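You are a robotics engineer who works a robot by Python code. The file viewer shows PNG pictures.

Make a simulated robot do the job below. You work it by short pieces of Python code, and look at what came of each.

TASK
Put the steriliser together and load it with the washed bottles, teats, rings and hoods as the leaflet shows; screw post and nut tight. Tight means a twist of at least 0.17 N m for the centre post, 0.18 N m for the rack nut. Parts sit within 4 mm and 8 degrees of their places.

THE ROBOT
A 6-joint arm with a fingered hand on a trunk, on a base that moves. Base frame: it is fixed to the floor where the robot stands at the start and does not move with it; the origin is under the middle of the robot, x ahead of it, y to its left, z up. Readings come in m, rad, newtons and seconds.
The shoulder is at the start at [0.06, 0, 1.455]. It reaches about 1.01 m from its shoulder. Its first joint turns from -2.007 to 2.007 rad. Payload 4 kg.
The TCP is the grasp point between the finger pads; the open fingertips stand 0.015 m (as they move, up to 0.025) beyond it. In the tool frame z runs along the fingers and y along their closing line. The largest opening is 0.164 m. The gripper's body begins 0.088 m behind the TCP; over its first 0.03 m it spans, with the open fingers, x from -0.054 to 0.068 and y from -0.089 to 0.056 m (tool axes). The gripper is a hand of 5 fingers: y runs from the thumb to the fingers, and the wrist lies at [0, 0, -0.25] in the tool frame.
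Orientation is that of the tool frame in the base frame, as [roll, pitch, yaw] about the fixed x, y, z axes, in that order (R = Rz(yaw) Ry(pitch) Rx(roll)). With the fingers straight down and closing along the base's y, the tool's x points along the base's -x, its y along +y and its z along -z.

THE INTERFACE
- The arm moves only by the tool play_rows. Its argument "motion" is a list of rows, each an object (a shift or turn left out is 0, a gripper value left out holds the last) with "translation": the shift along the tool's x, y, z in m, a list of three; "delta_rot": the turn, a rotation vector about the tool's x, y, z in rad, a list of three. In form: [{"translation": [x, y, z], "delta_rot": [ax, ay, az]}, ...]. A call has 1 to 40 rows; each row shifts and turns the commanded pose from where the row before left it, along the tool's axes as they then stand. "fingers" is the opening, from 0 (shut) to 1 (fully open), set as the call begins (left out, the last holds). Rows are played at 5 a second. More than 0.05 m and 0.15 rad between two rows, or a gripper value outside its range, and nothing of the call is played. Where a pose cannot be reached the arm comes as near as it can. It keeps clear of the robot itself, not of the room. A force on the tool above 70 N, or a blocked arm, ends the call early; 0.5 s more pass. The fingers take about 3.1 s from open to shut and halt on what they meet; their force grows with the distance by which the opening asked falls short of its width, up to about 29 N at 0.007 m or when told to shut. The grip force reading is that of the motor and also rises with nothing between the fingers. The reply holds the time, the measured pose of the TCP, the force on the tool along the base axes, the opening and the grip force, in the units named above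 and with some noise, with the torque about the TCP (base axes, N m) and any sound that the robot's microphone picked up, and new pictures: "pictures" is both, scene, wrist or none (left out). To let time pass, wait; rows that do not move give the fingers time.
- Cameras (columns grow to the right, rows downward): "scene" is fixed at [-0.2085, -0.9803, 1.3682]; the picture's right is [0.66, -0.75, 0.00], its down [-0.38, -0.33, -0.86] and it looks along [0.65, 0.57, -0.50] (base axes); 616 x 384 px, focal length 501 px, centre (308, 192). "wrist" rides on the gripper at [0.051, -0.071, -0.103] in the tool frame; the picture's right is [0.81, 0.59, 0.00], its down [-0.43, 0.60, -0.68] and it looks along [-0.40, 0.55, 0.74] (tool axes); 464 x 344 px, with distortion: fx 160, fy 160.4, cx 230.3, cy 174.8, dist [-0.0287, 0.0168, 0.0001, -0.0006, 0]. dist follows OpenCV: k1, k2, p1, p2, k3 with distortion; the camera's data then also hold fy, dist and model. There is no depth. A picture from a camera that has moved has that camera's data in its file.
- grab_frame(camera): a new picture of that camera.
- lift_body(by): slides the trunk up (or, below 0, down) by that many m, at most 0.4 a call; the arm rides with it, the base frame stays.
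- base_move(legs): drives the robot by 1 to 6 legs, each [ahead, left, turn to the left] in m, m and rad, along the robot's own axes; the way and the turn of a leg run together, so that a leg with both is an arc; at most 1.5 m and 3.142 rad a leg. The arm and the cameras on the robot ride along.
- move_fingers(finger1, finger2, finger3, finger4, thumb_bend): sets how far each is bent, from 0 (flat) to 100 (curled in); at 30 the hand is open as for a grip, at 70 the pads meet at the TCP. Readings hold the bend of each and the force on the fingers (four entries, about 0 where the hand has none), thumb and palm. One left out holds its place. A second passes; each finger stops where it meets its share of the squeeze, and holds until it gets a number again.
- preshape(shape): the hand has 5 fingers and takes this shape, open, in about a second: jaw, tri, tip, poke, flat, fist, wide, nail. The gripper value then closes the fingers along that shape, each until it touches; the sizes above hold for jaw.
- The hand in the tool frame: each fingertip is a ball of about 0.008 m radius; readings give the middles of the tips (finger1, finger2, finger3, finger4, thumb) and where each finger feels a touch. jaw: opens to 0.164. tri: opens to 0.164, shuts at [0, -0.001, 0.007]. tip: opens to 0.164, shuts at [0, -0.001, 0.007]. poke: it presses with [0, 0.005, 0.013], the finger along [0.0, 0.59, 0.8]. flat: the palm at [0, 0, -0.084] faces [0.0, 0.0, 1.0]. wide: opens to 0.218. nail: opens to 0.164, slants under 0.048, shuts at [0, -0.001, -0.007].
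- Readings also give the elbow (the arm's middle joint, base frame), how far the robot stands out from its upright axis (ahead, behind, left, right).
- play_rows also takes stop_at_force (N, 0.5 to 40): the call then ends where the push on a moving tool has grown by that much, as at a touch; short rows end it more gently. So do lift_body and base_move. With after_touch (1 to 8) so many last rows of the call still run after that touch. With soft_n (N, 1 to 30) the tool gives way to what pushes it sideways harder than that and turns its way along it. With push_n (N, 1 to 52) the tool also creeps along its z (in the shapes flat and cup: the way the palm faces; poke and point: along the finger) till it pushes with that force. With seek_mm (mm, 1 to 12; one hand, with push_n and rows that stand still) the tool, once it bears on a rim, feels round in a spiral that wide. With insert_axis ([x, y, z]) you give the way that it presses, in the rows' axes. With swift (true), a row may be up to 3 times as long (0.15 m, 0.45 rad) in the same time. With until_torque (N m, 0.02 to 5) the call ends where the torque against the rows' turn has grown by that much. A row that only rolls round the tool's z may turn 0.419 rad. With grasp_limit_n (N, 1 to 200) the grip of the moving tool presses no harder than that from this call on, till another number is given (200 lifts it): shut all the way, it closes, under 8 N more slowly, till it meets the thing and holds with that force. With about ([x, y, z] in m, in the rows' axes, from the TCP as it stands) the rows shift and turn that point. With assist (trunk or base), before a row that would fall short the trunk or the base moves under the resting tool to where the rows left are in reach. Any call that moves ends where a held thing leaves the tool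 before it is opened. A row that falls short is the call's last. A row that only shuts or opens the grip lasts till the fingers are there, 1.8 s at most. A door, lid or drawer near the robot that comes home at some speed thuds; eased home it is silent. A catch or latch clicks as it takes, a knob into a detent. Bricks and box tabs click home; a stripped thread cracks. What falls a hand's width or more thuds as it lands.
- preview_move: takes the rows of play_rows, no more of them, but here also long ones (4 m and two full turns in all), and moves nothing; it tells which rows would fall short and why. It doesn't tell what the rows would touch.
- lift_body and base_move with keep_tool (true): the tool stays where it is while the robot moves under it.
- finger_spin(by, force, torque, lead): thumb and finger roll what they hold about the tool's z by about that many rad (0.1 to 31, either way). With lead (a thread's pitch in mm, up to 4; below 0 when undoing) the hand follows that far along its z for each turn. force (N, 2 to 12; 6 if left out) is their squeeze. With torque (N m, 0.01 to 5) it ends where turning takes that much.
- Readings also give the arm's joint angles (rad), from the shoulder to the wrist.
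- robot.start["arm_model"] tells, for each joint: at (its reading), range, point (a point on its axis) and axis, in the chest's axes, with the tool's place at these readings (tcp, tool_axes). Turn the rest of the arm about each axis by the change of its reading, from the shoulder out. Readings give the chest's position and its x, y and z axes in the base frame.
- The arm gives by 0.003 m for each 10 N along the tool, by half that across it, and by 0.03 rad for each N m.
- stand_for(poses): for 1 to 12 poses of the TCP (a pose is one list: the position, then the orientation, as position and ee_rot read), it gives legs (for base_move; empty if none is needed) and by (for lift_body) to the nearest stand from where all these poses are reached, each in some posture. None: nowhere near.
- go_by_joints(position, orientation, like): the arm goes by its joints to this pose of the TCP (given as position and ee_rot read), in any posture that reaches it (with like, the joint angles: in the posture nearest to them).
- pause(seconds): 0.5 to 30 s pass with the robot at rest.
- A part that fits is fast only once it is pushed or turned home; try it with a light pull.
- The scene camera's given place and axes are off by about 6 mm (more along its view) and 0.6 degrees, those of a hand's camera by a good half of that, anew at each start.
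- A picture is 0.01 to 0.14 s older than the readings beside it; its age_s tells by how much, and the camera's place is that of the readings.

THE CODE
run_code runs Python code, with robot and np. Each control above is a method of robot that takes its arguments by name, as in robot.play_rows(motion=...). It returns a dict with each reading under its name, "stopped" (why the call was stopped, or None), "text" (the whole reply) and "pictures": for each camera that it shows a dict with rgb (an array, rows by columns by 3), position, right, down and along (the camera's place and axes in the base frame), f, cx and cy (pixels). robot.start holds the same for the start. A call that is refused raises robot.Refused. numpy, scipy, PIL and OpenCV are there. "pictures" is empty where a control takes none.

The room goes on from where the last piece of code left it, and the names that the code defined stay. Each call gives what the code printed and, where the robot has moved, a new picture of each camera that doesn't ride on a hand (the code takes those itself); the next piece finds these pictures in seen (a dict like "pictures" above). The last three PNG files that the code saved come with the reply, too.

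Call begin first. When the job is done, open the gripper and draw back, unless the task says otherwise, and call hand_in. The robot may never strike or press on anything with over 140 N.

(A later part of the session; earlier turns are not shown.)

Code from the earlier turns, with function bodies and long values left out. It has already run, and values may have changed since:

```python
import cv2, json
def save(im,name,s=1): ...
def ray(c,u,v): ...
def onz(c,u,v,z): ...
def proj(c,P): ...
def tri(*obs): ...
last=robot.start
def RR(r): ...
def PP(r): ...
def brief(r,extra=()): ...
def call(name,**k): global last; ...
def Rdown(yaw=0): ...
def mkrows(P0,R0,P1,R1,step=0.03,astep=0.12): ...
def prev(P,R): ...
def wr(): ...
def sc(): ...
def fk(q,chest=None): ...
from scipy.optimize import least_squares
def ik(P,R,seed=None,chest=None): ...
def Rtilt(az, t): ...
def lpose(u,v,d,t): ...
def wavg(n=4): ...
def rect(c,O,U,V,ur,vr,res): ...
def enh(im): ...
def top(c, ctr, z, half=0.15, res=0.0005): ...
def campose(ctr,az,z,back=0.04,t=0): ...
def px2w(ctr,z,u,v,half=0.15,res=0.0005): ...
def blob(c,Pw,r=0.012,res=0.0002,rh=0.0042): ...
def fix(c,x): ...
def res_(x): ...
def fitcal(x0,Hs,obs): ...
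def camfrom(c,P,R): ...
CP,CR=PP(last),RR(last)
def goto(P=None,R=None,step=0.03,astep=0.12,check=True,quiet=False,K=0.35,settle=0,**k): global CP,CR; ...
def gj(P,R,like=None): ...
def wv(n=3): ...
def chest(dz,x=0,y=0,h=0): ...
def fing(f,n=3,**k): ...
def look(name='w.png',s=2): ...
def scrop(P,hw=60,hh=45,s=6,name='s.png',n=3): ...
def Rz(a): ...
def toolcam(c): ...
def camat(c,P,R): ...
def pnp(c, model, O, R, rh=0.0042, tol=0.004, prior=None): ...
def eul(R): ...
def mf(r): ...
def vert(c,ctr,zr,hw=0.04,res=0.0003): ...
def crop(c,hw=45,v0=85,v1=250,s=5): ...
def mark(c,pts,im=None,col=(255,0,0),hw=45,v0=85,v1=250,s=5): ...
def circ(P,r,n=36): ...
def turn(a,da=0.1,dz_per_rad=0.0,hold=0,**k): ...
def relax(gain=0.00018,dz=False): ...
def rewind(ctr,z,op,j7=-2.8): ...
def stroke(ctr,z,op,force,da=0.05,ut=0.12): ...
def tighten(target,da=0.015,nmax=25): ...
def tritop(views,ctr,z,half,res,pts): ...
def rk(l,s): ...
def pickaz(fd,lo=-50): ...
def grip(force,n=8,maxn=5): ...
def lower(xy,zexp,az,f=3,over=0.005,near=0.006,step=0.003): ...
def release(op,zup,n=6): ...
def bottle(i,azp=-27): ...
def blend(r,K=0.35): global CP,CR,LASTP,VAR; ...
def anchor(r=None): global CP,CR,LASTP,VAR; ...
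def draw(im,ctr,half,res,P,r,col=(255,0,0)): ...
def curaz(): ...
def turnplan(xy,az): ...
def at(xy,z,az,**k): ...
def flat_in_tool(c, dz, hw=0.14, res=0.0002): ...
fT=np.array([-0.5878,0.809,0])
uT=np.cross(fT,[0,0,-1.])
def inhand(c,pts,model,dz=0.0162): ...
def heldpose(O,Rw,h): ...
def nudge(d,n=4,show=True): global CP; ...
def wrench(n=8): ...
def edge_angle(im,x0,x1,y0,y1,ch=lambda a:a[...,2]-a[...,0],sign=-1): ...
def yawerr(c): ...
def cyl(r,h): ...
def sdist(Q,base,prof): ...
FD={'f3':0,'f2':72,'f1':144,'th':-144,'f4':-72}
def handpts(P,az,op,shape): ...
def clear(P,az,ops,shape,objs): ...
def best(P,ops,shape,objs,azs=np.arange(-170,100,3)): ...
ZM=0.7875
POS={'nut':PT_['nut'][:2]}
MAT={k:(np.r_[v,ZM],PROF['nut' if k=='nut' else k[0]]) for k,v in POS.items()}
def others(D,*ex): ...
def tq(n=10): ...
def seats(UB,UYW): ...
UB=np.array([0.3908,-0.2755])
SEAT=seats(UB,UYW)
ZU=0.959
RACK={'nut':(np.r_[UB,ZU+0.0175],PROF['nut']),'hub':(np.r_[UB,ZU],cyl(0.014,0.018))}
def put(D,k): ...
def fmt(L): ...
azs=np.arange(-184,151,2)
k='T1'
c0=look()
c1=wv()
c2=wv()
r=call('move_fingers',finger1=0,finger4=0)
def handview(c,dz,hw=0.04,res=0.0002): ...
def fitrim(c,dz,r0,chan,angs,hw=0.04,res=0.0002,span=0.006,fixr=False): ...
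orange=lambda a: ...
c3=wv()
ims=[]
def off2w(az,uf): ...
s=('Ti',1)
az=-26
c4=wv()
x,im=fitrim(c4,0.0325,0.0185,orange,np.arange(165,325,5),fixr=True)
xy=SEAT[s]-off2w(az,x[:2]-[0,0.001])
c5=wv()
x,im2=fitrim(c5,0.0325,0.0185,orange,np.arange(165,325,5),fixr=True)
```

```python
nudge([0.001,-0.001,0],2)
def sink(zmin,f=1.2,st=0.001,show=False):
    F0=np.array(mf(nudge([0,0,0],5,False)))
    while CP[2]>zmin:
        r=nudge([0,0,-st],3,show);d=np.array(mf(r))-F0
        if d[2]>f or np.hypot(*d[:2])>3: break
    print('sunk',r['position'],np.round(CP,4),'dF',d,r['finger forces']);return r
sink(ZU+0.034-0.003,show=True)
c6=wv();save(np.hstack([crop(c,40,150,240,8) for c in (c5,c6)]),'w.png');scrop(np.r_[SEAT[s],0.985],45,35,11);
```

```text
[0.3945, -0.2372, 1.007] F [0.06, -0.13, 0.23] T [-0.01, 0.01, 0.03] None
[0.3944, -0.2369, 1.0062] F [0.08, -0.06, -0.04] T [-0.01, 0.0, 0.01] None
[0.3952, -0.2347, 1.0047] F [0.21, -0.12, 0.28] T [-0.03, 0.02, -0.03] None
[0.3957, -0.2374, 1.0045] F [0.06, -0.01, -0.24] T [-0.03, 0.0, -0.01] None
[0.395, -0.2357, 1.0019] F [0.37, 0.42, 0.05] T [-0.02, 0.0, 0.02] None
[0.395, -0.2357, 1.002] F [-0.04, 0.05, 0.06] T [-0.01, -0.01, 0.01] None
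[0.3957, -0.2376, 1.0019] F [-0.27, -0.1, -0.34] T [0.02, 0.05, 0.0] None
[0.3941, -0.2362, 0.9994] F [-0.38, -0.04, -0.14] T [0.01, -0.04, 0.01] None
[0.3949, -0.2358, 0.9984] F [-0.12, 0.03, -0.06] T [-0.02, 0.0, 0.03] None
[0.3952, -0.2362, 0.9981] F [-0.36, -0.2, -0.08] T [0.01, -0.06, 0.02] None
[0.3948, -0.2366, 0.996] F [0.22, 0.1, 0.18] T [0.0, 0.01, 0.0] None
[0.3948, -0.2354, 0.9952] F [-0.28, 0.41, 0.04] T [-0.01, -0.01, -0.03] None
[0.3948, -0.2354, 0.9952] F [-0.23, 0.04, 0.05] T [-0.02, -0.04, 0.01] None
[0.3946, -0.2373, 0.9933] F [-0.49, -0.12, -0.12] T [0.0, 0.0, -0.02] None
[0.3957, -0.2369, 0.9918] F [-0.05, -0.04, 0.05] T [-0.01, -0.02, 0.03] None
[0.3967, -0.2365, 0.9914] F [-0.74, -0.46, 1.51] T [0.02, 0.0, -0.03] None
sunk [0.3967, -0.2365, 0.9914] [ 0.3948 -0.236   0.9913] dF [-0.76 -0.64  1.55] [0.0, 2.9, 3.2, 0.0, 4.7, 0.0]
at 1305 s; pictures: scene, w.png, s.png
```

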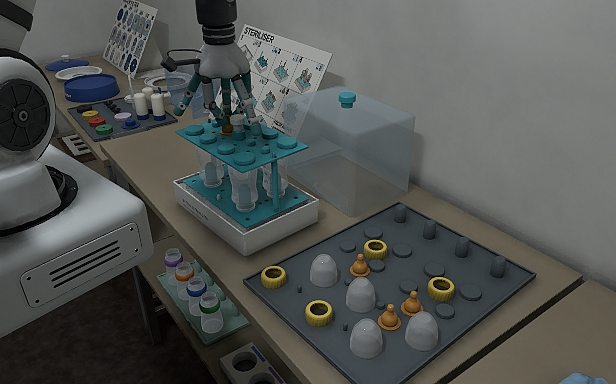

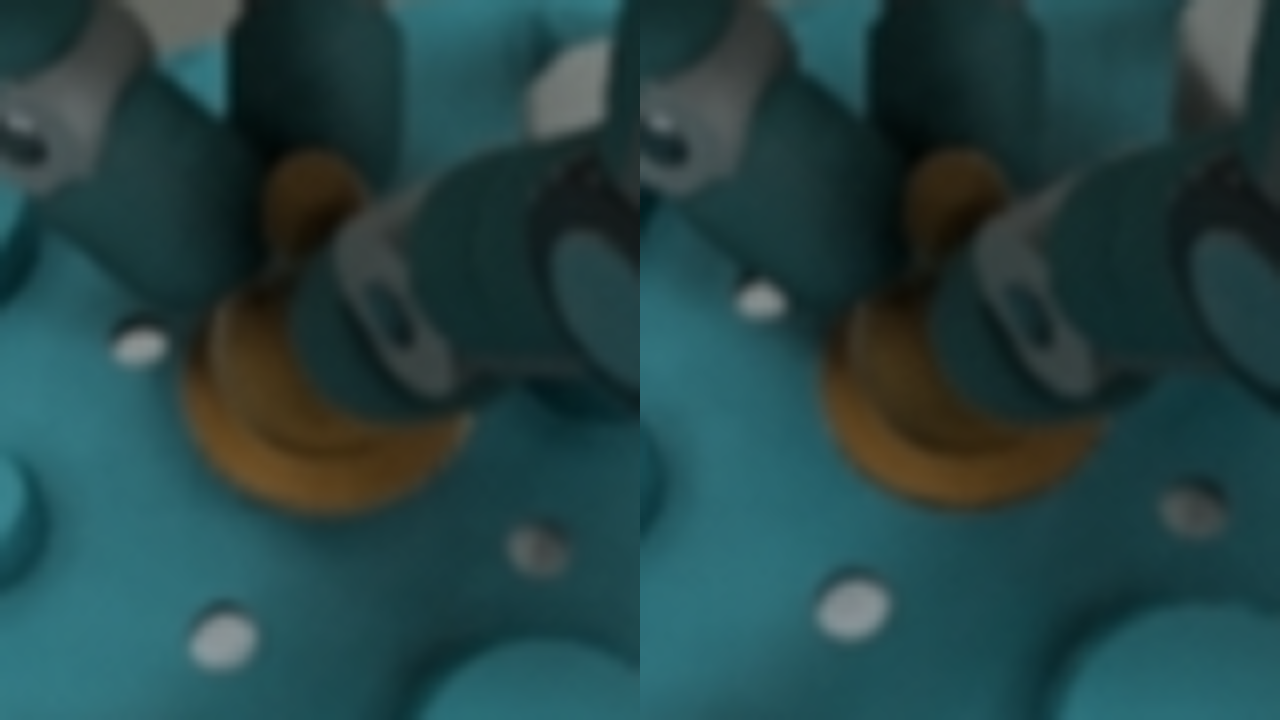

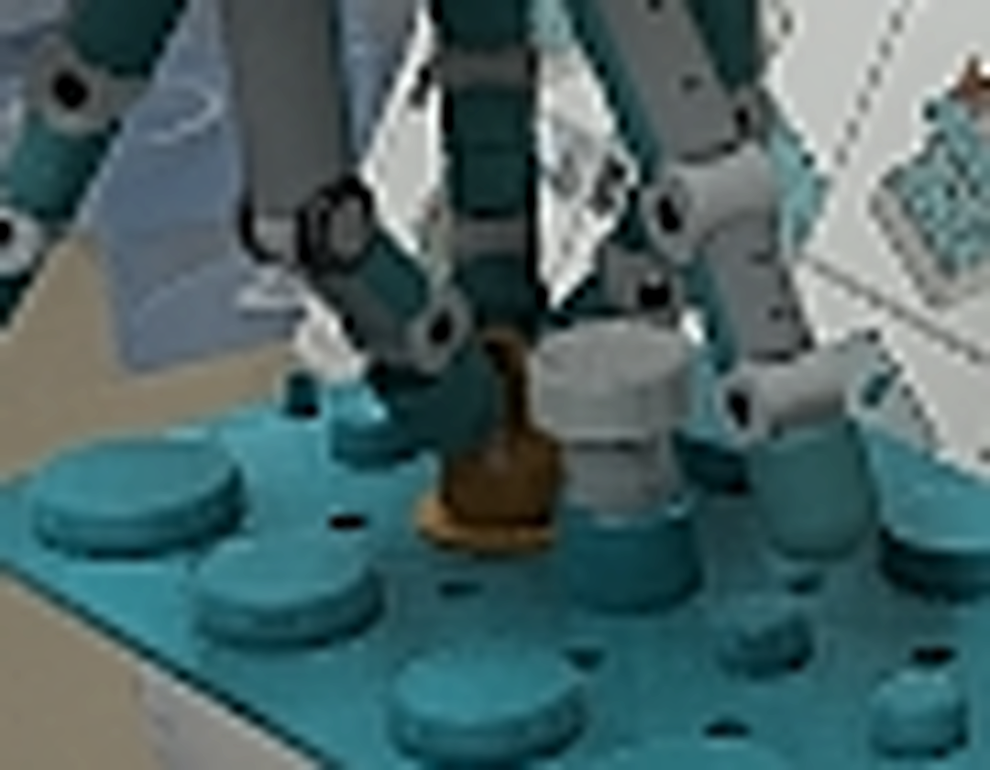

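```python
print(last['shape']);nudge([0,0,0.0005],1)
r=fing(0.135,8);brief(r,['shape','bend','finger forces'])
goto([CP[0],CP[1],1.03],step=0.003,stop_at_force=2.5,settle=2)
c=wv()
def chk(c,s,dz,r,hw=0.035):
    im=top(c,SEAT[s],ZU+dz,hw,0.0002);return draw(np.clip(im*1.4,0,255).astype(np.uint8),SEAT[s],hw,0.0002,SEAT[s],r)
save(chk(c,s,0.002,0.018),'w.png',2);scrop(np.r_[SEAT[s],0.985],45,35,11);
```

```text
fingers
[0.3963, -0.2367, 0.9915] F [0.4, -0.6, 0.4] T [0.0, -0.04, -0.01] None
t 1308.0 stop None pos [0.3962, -0.2368, 0.9914] rot [-3.138, -0.002, 1.743] F [0.6, -0.2, -0.3] T [0.04, 0.01, -0.01] op 0.0222 gf 0.1 shape:tri bend:[0.0, 64.0, 64.0, 0.0, 64.0] finger forces:[0.1, 0.0, 0.0, 0.0, 0.0, 0.1]
t 1311.2 stop None pos [0.3943, -0.2368, 1.0293] rot [-3.138, -0.002, 1.743] F [0.4, 0.4, 0.7] T [-0.01, 0.0, 0.0] op 0.0222 gf 0.1
at 1311 s; pictures: scene, w.png, s.png
```

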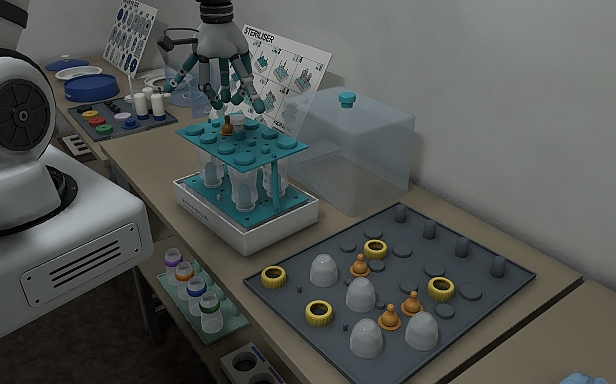

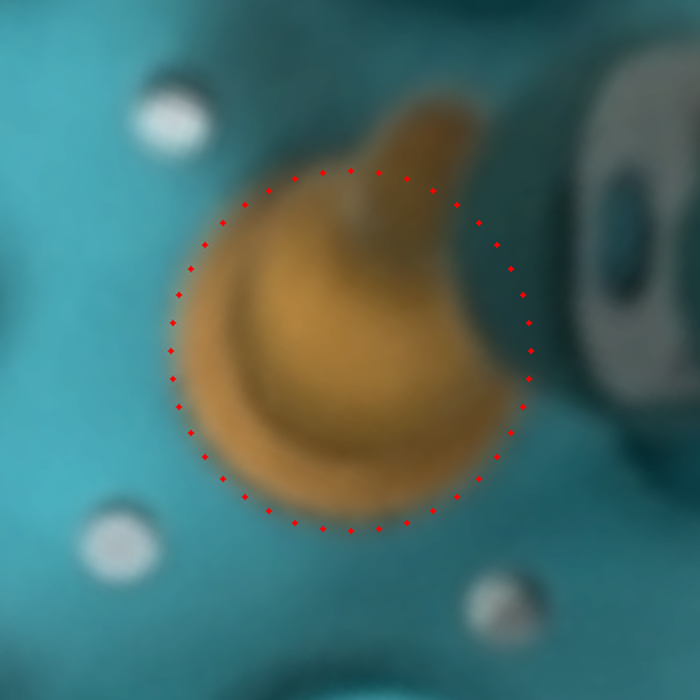

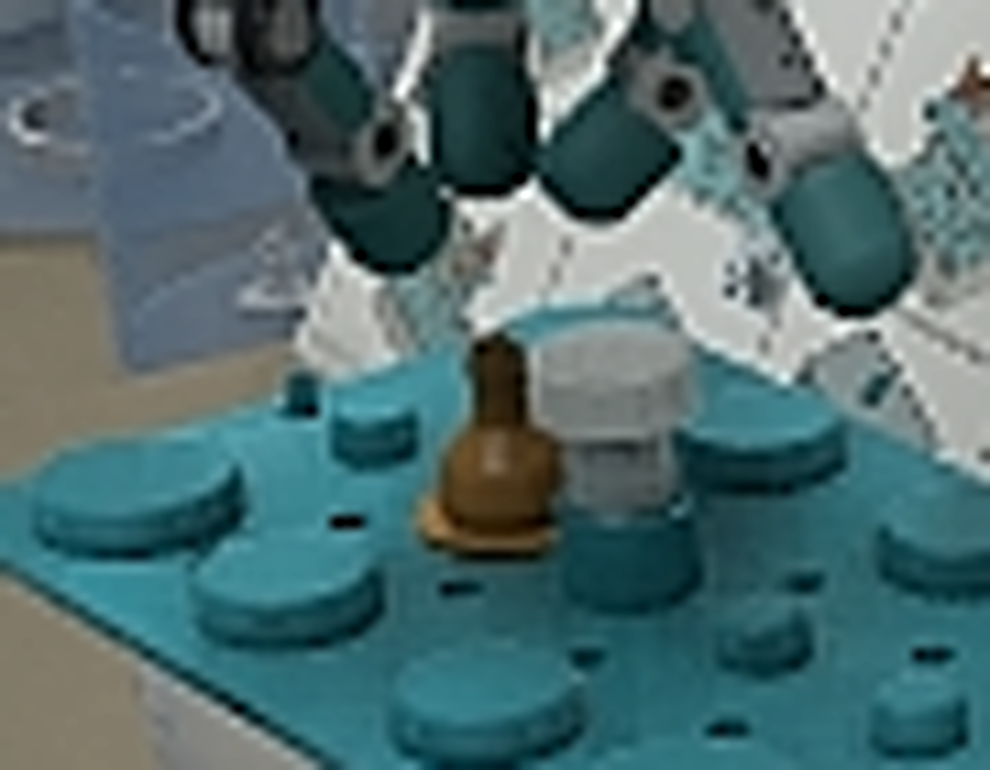

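```python
del MAT['T1']
def handpts(P,az,op,shape):
    r=op/2+0.008;out=[]
    for k,a in FD.items():
        chs=[[(r,-0.0065,0.008),(r+0.016,0.010,0.009),(0.046+0.77*(r-0.0138),0.041,0.0105),(0.044,0.089,0.0105)]]
        if shape!='jaw' and k in('f1','f4'):
            chs=[[(0.118,0.011,0.008),(0.044,0.089,0.0105)]]
            if shape=='sag': chs+=[[(0.103,0.0,0.008),(0.097,0.022,0.009),(0.077,0.053,0.0105),(0.044,0.089,0.0105)],[(0.092,-0.006,0.008),(0.091,0.017,0.009),(0.075,0.051,0.0105),(0.044,0.089,0.0105)]]
        d=np.array([np.cos(np.radians(az+a)),np.sin(np.radians(az+a))])
        for ch in chs:
            ch=np.array(ch)
            for A,B in zip(ch[:-1],ch[1:]):
                for t in np.linspace(0,1,7 if len(ch)>2 else 14):
                    x=A+t*(B-A);out.append([P[0]+x[0]*d[0],P[1]+x[0]*d[1],P[2]+x[1],x[2]])
    return np.array(out)
put(RACK,('Ti',1))
D=dict(RACK)
for k in (('Ti',-1),('To',1),('To',-1)):
    print(k,fmt(best(np.r_[SEAT[k],ZU+0.033],(0.009,0.022),'sag',others(D,k),azs)));put(D,k)
for k in (('R',1,-1),('R',-1,-1),('R',1,1),('R',-1,1)):
    print(k,fmt(best(np.r_[SEAT[k],ZU+0.021],(0.044,0.050),'sag',others(D,k),azs)));put(D,k)
M=dict(MAT)
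for k in ('T2','T3','T4'):
    del M[k];print(k,fmt(best(np.r_[POS[k],ZM+0.0345],(0.009,0.022),'sag',M,azs)))
for k in ('R1','R2','R3','R4'):
    del M[k];print(k,fmt(best(np.r_[POS[k],ZM+0.021],(0.044,0.056),'sag',M,azs)))
```

```text
('Ti', -1) [(-74, 9.5, 'nut'), (142, 9.5, 'nut'), (-48, 9.3, ('Ti', 1)), (-184, 6.2, 'nut'), (48, -1.7, 'nut')]
('To', 1) [(-56, 13.3, ('H', 1, 1)), (150, 13.3, ('H', 1, -1)), (-2, 10.1, ('pin', 1)), (96, 10.1, ('pin', 1)), (-138, 9.6, ('pin', 1))]
('To', -1) [(124, 13.3, ('H', -1, -1)), (-30, 13.3, ('H', -1, 1)), (-182, 10.1, ('pin', -1)), (-84, 10.1, ('pin', -1)), (-102, 9.6, ('pin', -1))]
('R', 1, -1) [(-96, 5.4, 'nut'), (48, 5.4, 'nut'), (-76, 2.2, 'nut'), (-180, -1.0, ('Ti', 1)), (-36, -1.0, ('Ti', 1))]
('R', -1, -1) [(-12, 1.5, ('Ti', 1)), (-152, 0.3, ('R', 1, -1)), (-50, -0.6, ('Ti', -1)), (-116, -1.0, ('R', -1, 1)), (-114, -1.0, ('R', -1, 1))]
('R', 1, 1) [(-170, 1.5, ('R', -1, -1)), (46, 1.5, ('R', -1, -1)), (-86, -0.6, ('Ti', 1)), (-14, -0.6, ('Ti', 1)), (130, -0.6, ('Ti', 1))]
('R', -1, 1) [(108, -0.7, ('R', 1, -1)), (-108, -0.8, ('H', -1, 1)), (-72, -1.0, ('Ti', -1)), (144, -1.0, ('Ti', -1)), (-168, -1.5, 'nut')]
T2 [(-172, 19.5, 'R1'), (-110, 18.0, 'H1'), (34, 17.0, 'R1'), (104, 14.4, 'T3'), (-40, 14.4, 'T3')]
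T3 [(-92, 16.2, 'H3'), (120, 12.2, 'T4'), (46, 6.0, 'R2'), (-130, 5.4, 'H3'), (14, 5.4, 'H3')]
T4 [(136, 10.1, 'H3'), (122, 10.0, 'H4'), (-42, 8.1, 'H4'), (-4, 6.9, 'H2'), (-126, 4.7, 'H2')]
R1 [(-164, 50.2, 'H1'), (148, 43.7, 'H1'), (-54, 38.6, 'H1'), (90, 38.6, 'H1'), (-6, 26.3, 'R2')]
R2 [(-52, 44.2, 'H3'), (92, 44.2, 'H3'), (150, 43.3, 'H3'), (-184, 36.6, 'H3'), (-124, 26.3, 'H3')]
R3 [(-80, 26.1, 'H1'), (-152, 24.9, 'H1'), (64, 24.9, 'H1'), (-4, 14.5, 'R4'), (140, 14.5, 'R4')]
R4 [(16, 19.3, 'H2'), (-58, 16.8, 'H2'), (-136, 13.3, 'H1'), (80, 13.3, 'H1'), (150, 8.1, 'H4')]
at 1311 s; pictures: none, as the robot has not moved
```

```python
def topick(k,az,op,h):
    goto([CP[0],CP[1],1.06],quiet=True,step=0.02)
    at((0.34,-0.58),1.06,az,quiet=True)
    fing(op,2)
    at(POS[k],0.92,az,quiet=True,settle=1)
    at(POS[k],0.865,az,quiet=True,step=0.012,settle=2)
    at(POS[k],ZM+h,az,step=0.003,stop_at_force=2.5,settle=2);print(last['finger forces'])
    return wv()
k='T2';az=-40
c0=topick(k,az,0.135,0.0345)
r=fing(0.042,10,grasp_limit_n=200);brief(r,['bend','finger forces'])
c1=wv()
assert r['finger_force']>3
r=goto(CP+[0,0,0.025],step=0.003,stop_at_force=4,settle=2);print(r['bend'])
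c2=wv();ims=[]
for c in (c0,c1,c2):
    x,im=fitrim(c,0.0325,0.0185,orange,np.arange(165,325,5),fixr=True);print(x*1000);ims.append(im)
save(np.hstack(ims),'w.png');scrop(np.r_[POS[k],0.83],45,35,11);
```

```text
t 1322.7 stop None pos [0.3892, -0.5842, 0.8213] rot [3.139, 0.0, 1.501] F [-0.4, -0.3, 0.1] T [-0.04, 0.02, 0.01] op 0.0222 gf 0.1
[0.1, 0.1, 0.0, 0.0, 0.0, 0.0]
t 1325.8 stop None pos [0.3892, -0.5842, 0.8213] rot [3.139, 0.0, 1.501] F [0.3, -0.7, -0.2] T [0.02, -0.02, 0.0] op 0.0103 gf 14.9 bend:[27.0, 69.0, 70.0, 27.0, 67.0] finger forces:[0.1, 7.8, 6.8, 0.0, 12.2, 0.0]
t 1328.2 stop None pos [0.3899, -0.5847, 0.8454] rot [3.139, 0.0, 1.501] F [0.5, 0.2, 0.4] T [-0.03, 0.0, -0.03] op 0.011 gf 16.2
[27.0, 69.0, 70.0, 27.0, 67.0]
[-1.8069  0.22   18.4977]
[-0.6824  0.6257 18.5021]
[-0.7957  0.1826 18.5035]
at 1328 s; pictures: scene, w.png, s.png
```

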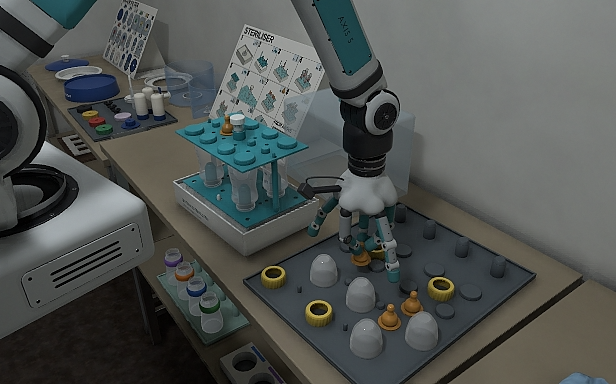

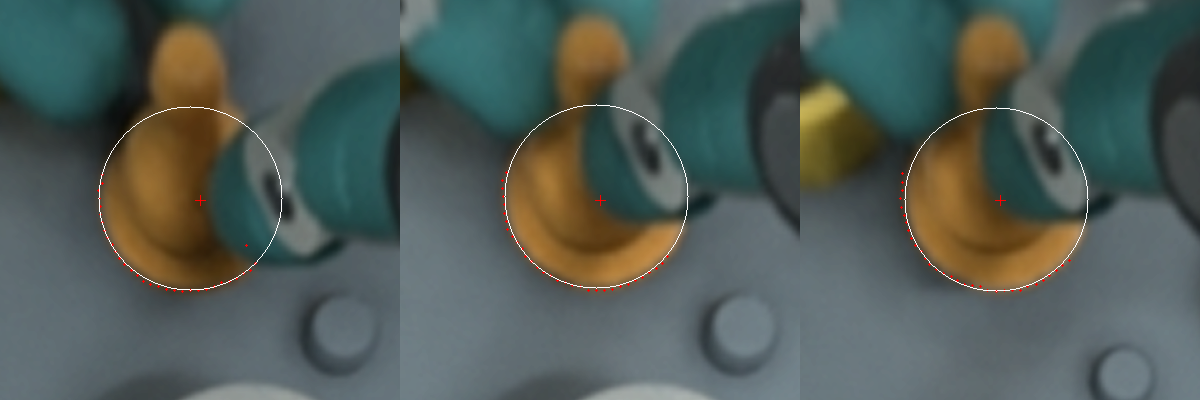

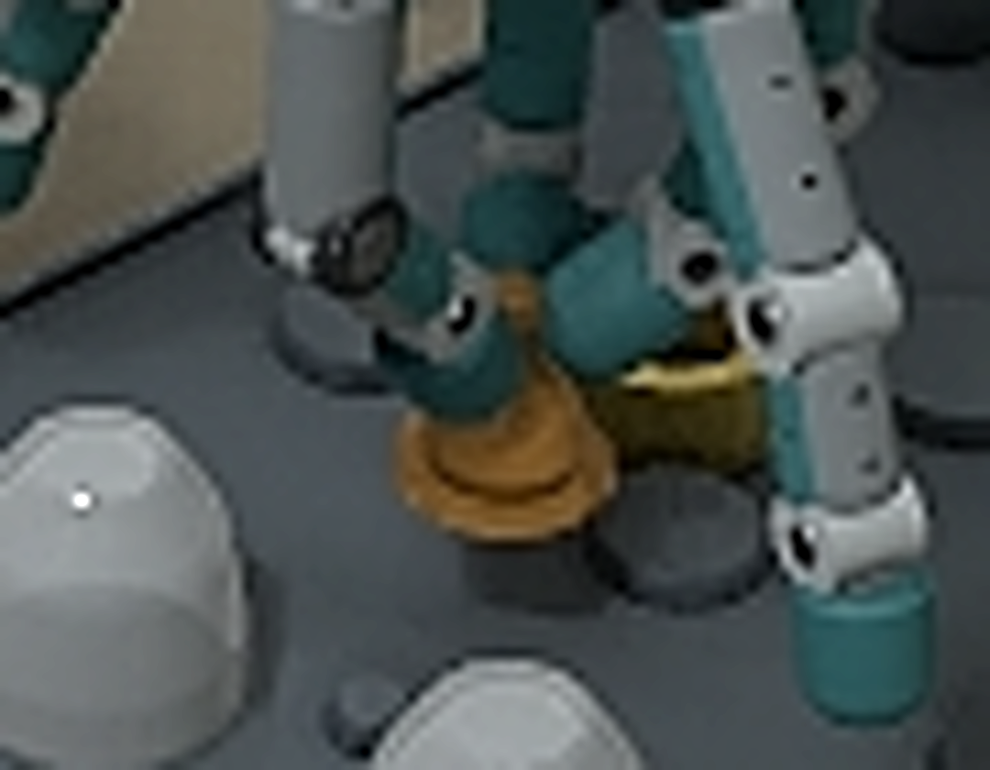

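```python
def toseat(s,az,azfrom=None):
    goto([CP[0],CP[1],0.93],quiet=True,step=0.015)
    at((0.34,-0.58),1.07,az,quiet=True,step=0.02,astep=0.1)
    at(SEAT[s],1.07,az,quiet=True,step=0.02,settle=2)
def placeteat(s,az,h=0.0335):
    toseat(s,az)
    c4=wv();x,im=fitrim(c4,h-0.0015,0.0185,orange,np.arange(165,325,5),fixr=True);print(x*1000)
    o=x[:2]-[-0.0003,0.0012];assert np.linalg.norm(o)<0.004
    xy=SEAT[s]-off2w(az,o)
    at(xy,1.03,az,quiet=True,step=0.005,settle=2)
    at(xy,ZU+h+0.012,az,step=0.002,settle=2,stop_at_force=2.5);at(xy,ZU+h+0.010,az,settle=1,quiet=True)
    r=sink(ZU+h-0.003)
    ok=abs(CP[2]-(ZU+h-0.001))<0.0028
    if ok:
        nudge([0,0,0.0005],1,False);r=fing(0.135,8);print(r['opening'],r['finger forces'])
        goto([CP[0],CP[1],1.03],step=0.003,stop_at_force=2.5,settle=2,quiet=True);put(RACK,s)
    c=wv();save(np.hstack([im[:350,:400],chk(c,s,0.002,0.018)[:350]]),'w.png',2);scrop(np.r_[UB,0.98],75,45,8)
    return ok
del MAT['T2']
print(placeteat(('Ti',-1),-48))
```

```text
[ 0.6023  1.6901 18.4985]
t 1341.9 stop None pos [0.3853, -0.315, 1.0044] rot [-3.142, 0.002, 1.362] F [-0.7, -0.1, -1.1] T [0.01, 0.01, -0.02] op 0.01 gf 12.3
sunk [0.3866, -0.314, 0.9918] [ 0.3868 -0.3136  0.9914] dF [-0.49 -0.91  1.3 ] [0.0, 7.2, 6.9, 0.1, 11.9, 0.1]
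0.0219 [0.0, 0.0, 0.0, 0.1, 0.0, 0.1]
True
at 1366 s; pictures: scene, w.png, s.png
```

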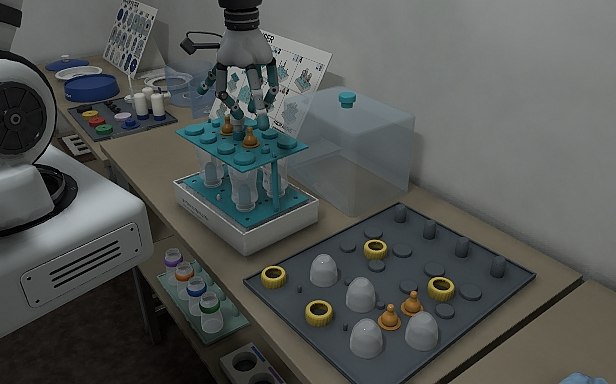

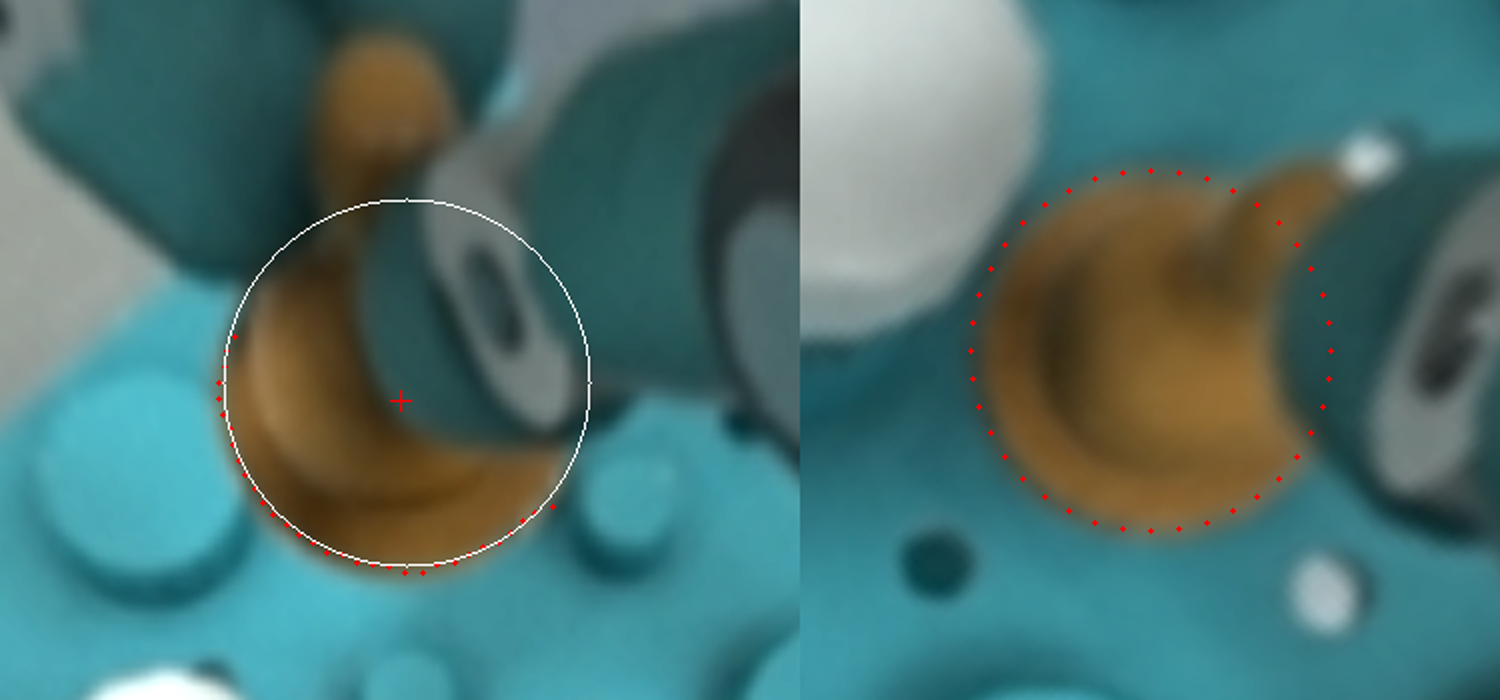

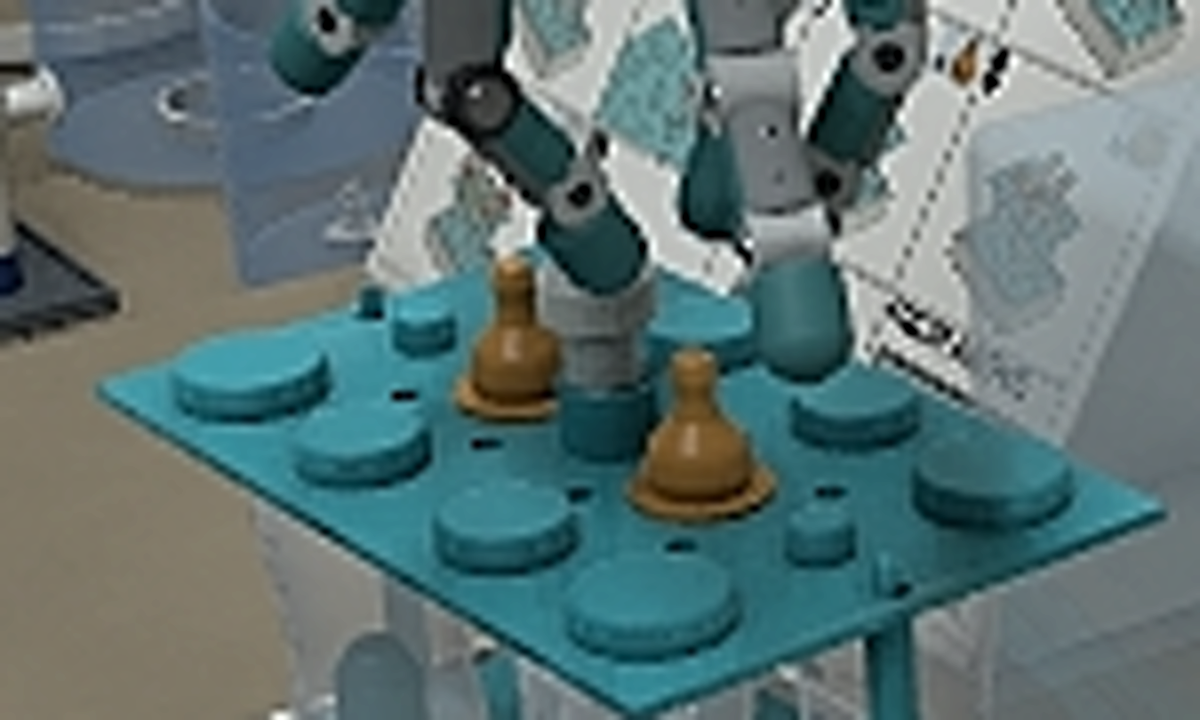

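```python
def pickteat(k,az):
    c0=topick(k,az,0.135,0.0345)
    r=grip(7,n=10,maxn=8);assert 0.005<r['opening']<0.013
    r=goto(CP+[0,0,0.03],step=0.003,stop_at_force=3,settle=2)
    c2=wv();x,im=fitrim(c2,0.0325,0.0185,orange,np.arange(165,325,5),fixr=True);print(x*1000)
    assert np.linalg.norm(x[:2])<0.005 and r['finger_force']>3
    del MAT[k]
pickteat('T3',-92)
print(placeteat(('To',1),-56))
```

```text
t 1377.1 stop None pos [0.3659, -0.7054, 0.8214] rot [-3.139, 0.004, 0.594] F [-0.2, -0.2, -0.4] T [0.0, 0.0, 0.03] op 0.0219 gf 0.0
[0.0, 0.0, 0.0, 0.1, 0.0, 0.0]
t 1380.3 stop None pos [0.3662, -0.7049, 0.8211] rot [-3.139, 0.004, 0.594] F [0.8, 0.5, 0.7] T [0.03, 0.0, -0.01] op 0.007 gf 6.0 finger forces:[0.1, 3.1, 3.3, 0.1, 5.1, 0.1]
t 1383.1 stop None pos [0.3652, -0.7058, 0.8505] rot [-3.139, 0.004, 0.594] F [-0.8, -0.2, 0.6] T [0.0, -0.02, 0.0] op 0.007 gf 5.7
[-1.9519  0.3382 18.5007]
[-0.0491  1.4916 18.4995]
t 1397.2 stop None pos [0.4004, -0.1921, 1.0053] rot [-3.142, -0.003, 1.22] F [0.0, 0.4, -0.2] T [-0.03, -0.04, -0.04] op 0.0077 gf 6.5
sunk [0.4014, -0.1938, 0.9924] [ 0.4008 -0.193   0.9914] dF [ 0.29 -0.49  1.81] [0.0, 4.7, 3.5, 0.1, 6.9, 0.0]
0.0222 [0.1, 0.1, 0.0, 0.1, 0.1, 0.0]
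True
at 1416 s; pictures: scene, w.png, s.png
```

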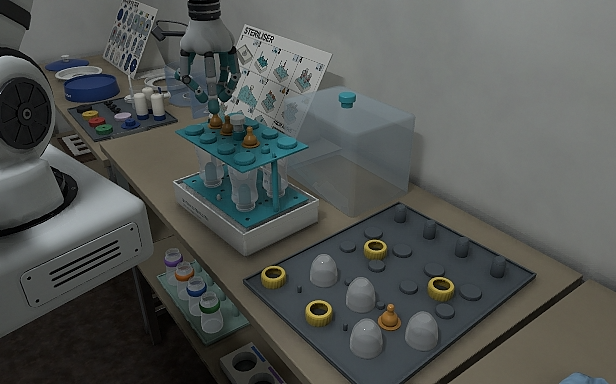

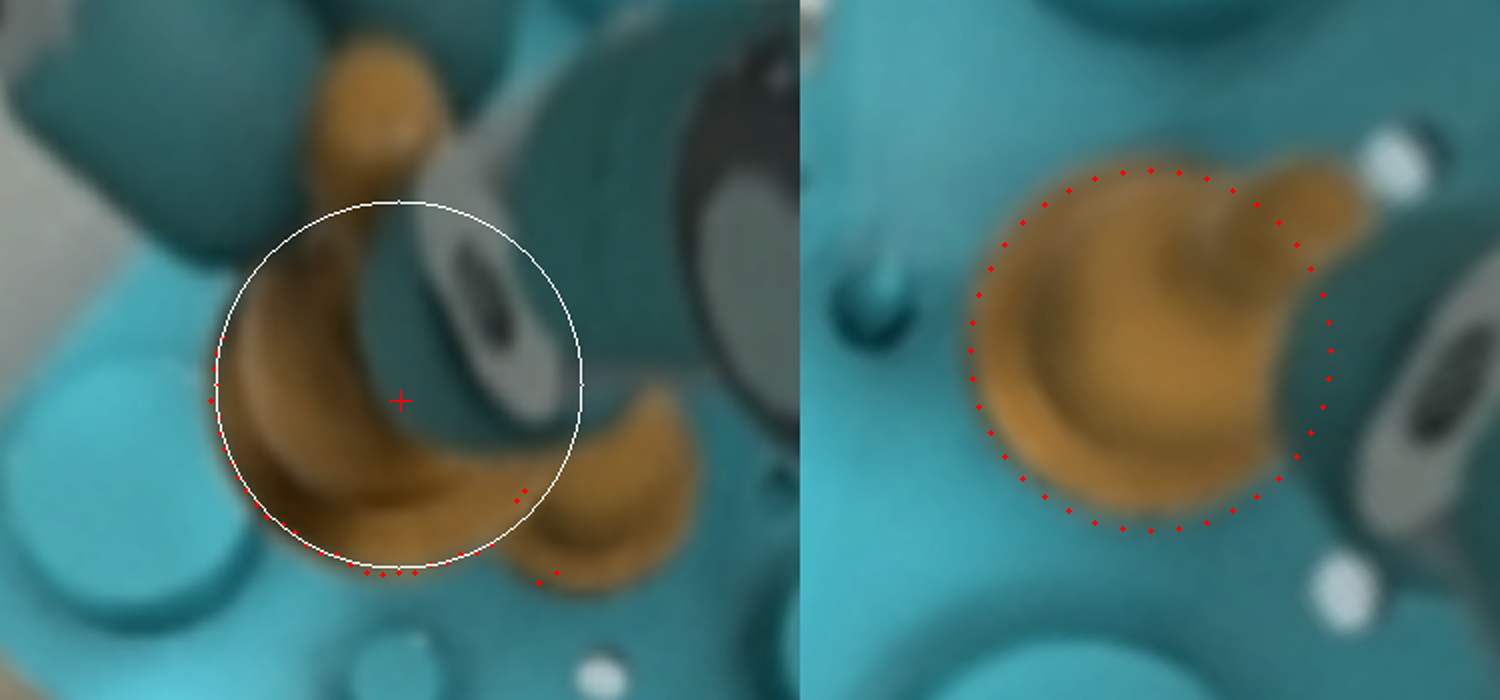

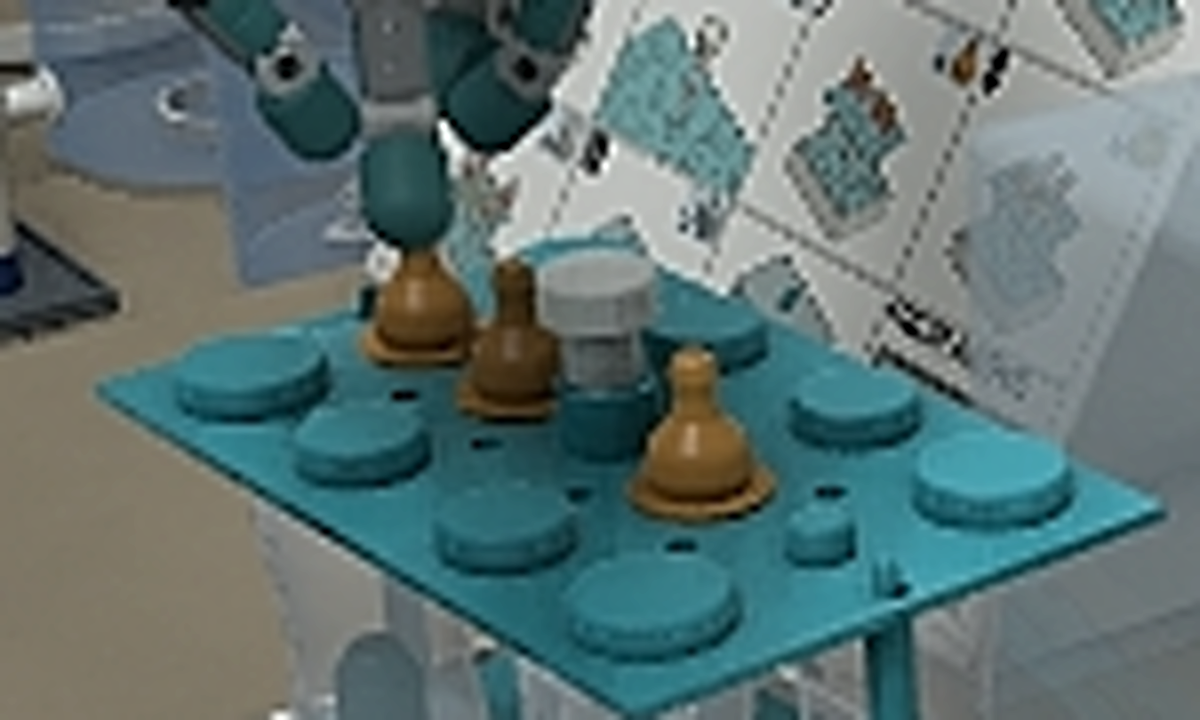

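```python
pickteat('T4',-42)
print(placeteat(('To',-1),-30))
```

```text
t 1428.5 stop None pos [0.3156, -0.6941, 0.8219] rot [-3.141, 0.001, 1.465] F [0.3, -1.2, -0.1] T [0.01, 0.02, 0.01] op 0.0222 gf 0.0
[0.0, 0.1, 0.0, 0.0, 0.0, 0.1]
t 1431.5 stop None pos [0.3156, -0.6941, 0.8219] rot [-3.141, 0.001, 1.465] F [0.3, 0.5, 0.7] T [-0.01, 0.02, 0.0] op 0.006 gf 6.8 finger forces:[0.0, 3.9, 4.8, 0.0, 6.8, 0.0]
t 1434.3 stop None pos [0.3148, -0.6926, 0.8506] rot [-3.141, 0.001, 1.465] F [0.0, 0.6, -1.6] T [0.02, -0.02, 0.01] op 0.0057 gf 6.5
[-0.9393 -0.1579 18.5017]
[-0.1223  1.4469 18.4975]
t 1446.7 stop None pos [0.3807, -0.3587, 1.0047] rot [3.141, -0.002, 1.677] F [0.5, 0.0, 0.1] T [0.01, 0.02, 0.02] op 0.006 gf 6.8
sunk [0.3806, -0.3582, 0.9923] [ 0.3808 -0.3578  0.9917] dF [-0.05 -1.2   1.8 ] [0.1, 3.7, 5.2, 0.0, 7.5, 0.0]
0.0229 [0.0, 0.1, 0.1, 0.0, 0.0, 0.1]
True
at 1466 s; pictures: scene, w.png, s.png
```

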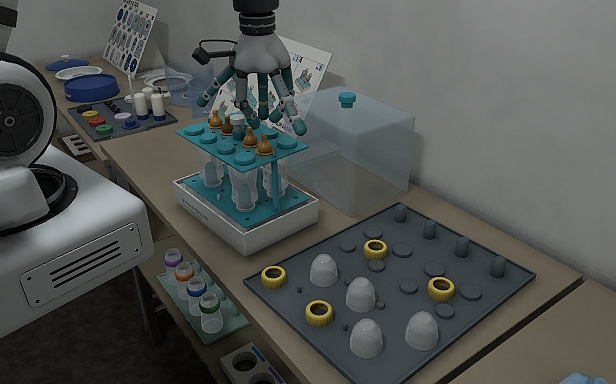

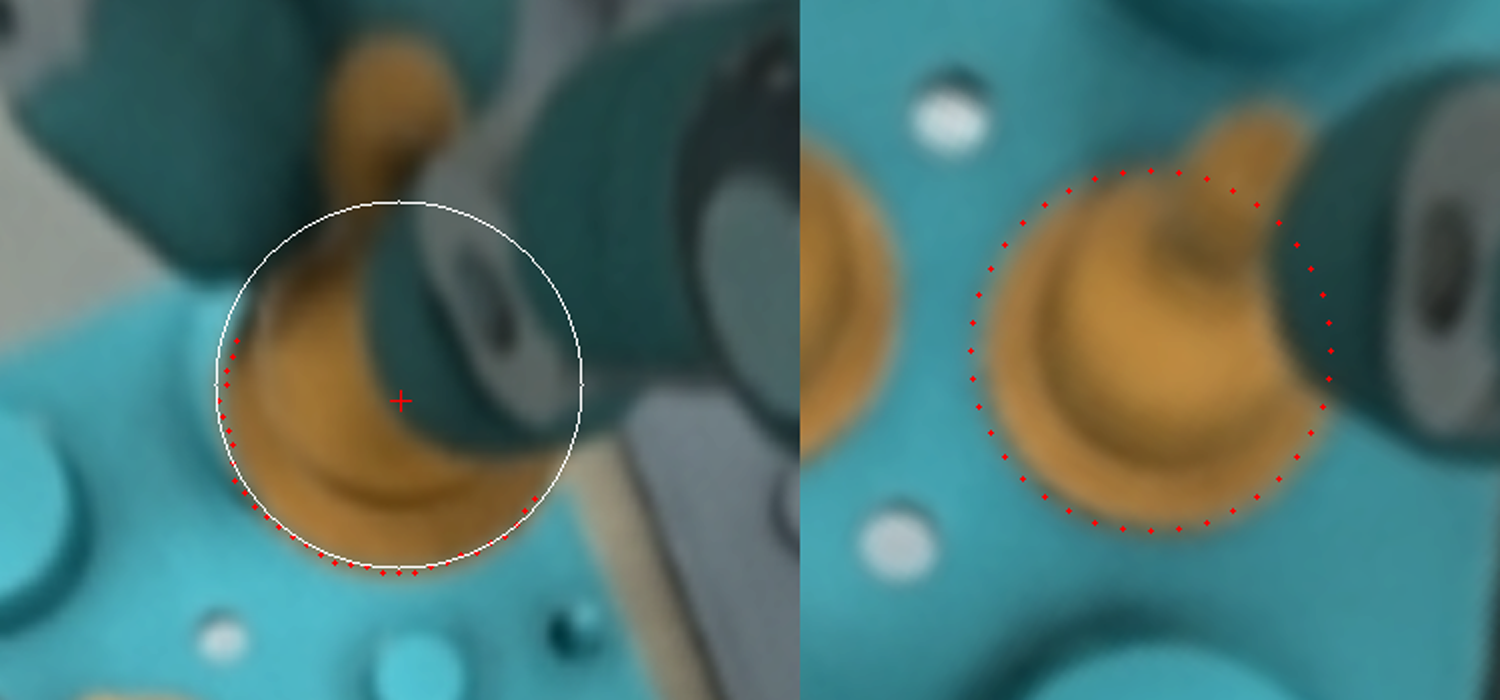

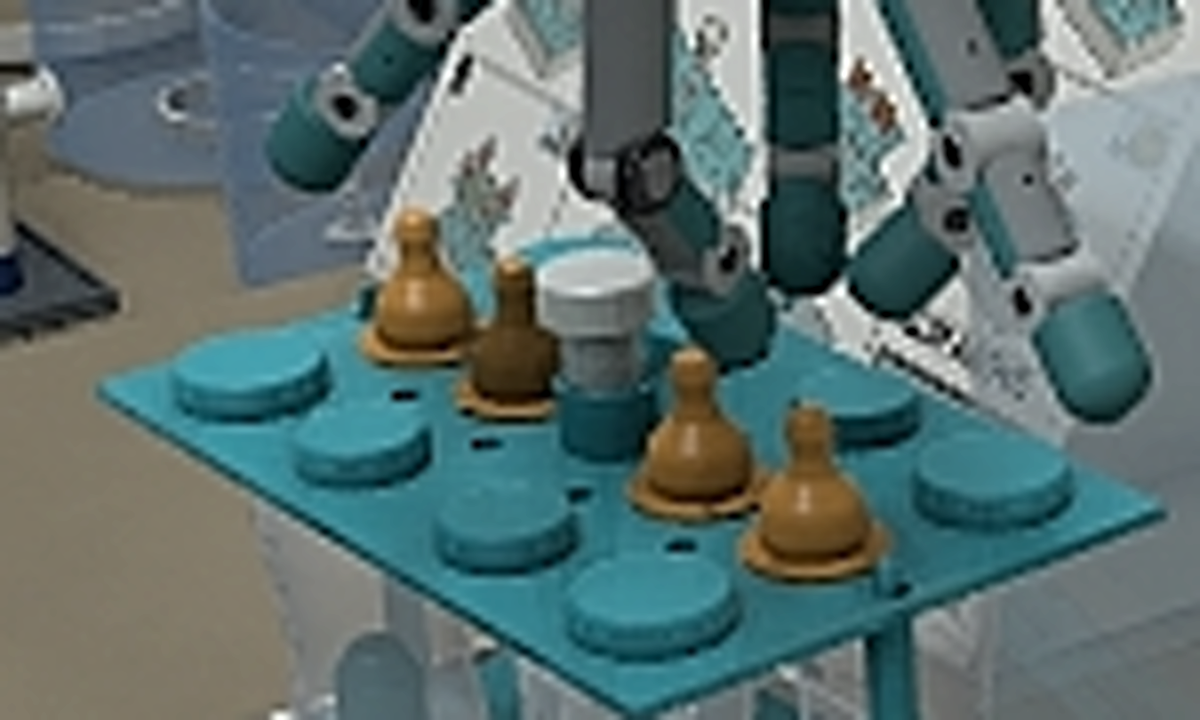

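```python
goto([CP[0],CP[1],1.06],quiet=True,step=0.02)
at((0.34,-0.60),1.06,-54,quiet=True)
r=fing(0.34,5);print(r['shape'],r['opening'],r['bend'],r['fingertips'])
for kw in (dict(finger2=60,finger3=60,thumb_bend=60),dict(finger1=0,finger4=0),dict(finger1=100,finger4=100),dict(finger1=100,finger4=100)):
    r=call('move_fingers',**kw);print(kw,r['shape'],r['opening'],r['bend'],r['fingertips'],r['finger forces'])
look();scrop(PP(last)+[0,0,0.04],70,60,6)
r=fing(0.34,8);print(r['shape'],r['opening'],r['bend'],r['fingertips'])
```

```text
tri 0.0566 [0.0, 57.0, 57.0, 0.0, 56.0] [[0.1125, -0.0373, -0.0113], [0.0209, 0.0296, 0.0054], [-0.0207, 0.0287, 0.0055], [-0.1121, -0.0359, -0.0101], [0.0001, -0.0366, 0.0058]]
{'finger2': 60, 'finger3': 60, 'thumb_bend': 60} fingers 0.0994 [0.0, 60.0, 59.0, 0.0, 60.0] [[0.1125, -0.0373, -0.0113], [0.0169, 0.0236, 0.0069], [-0.0168, 0.024, 0.0072], [-0.1121, -0.0359, -0.0101], [-0.0003, -0.0288, 0.0059]] [0.0, 0.1, 0.1, 0.1, 0.0, 0.0]
{'finger1': 0, 'finger4': 0} fingers 0.0985 [0.0, 60.0, 60.0, 0.0, 60.0] [[0.112, -0.0358, -0.011], [0.0169, 0.0236, 0.0069], [-0.0171, 0.0233, 0.0076], [-0.1121, -0.0359, -0.0101], [-0.0008, -0.0289, 0.007]] [0.1, 0.0, 0.0, 0.0, 0.0, 0.1]
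{'finger1': 100, 'finger4': 100} fingers 0.083 [20.0, 60.0, 60.0, 21.0, 60.0] [[0.0979, -0.0316, -0.0013], [0.0169, 0.0236, 0.0069], [-0.0171, 0.0233, 0.0076], [-0.0944, -0.0308, 0.0037], [-0.0008, -0.0289, 0.007]] [0.0, 0.0, 0.1, 0.0, 0.0, 0.1]
{'finger1': 100, 'finger4': 100} fingers 0.0657 [33.0, 60.0, 60.0, 35.0, 60.0] [[0.0808, -0.026, 0.0078], [0.0169, 0.0236, 0.0069], [-0.0171, 0.0233, 0.0076], [-0.0732, -0.0242, 0.0126], [-0.0008, -0.0289, 0.007]] [0.0, 0.0, 0.0, 0.0, 0.0, 0.0]
tri 0.0541 [0.0, 56.0, 57.0, 0.0, 56.0] [[0.1139, -0.0369, -0.0114], [0.0207, 0.0287, 0.0069], [-0.0209, 0.0293, 0.0074], [-0.1123, -0.0373, -0.0113], [0.0002, -0.0367, 0.0071]]
at 1478 s; pictures: scene, w.png, s.png
```

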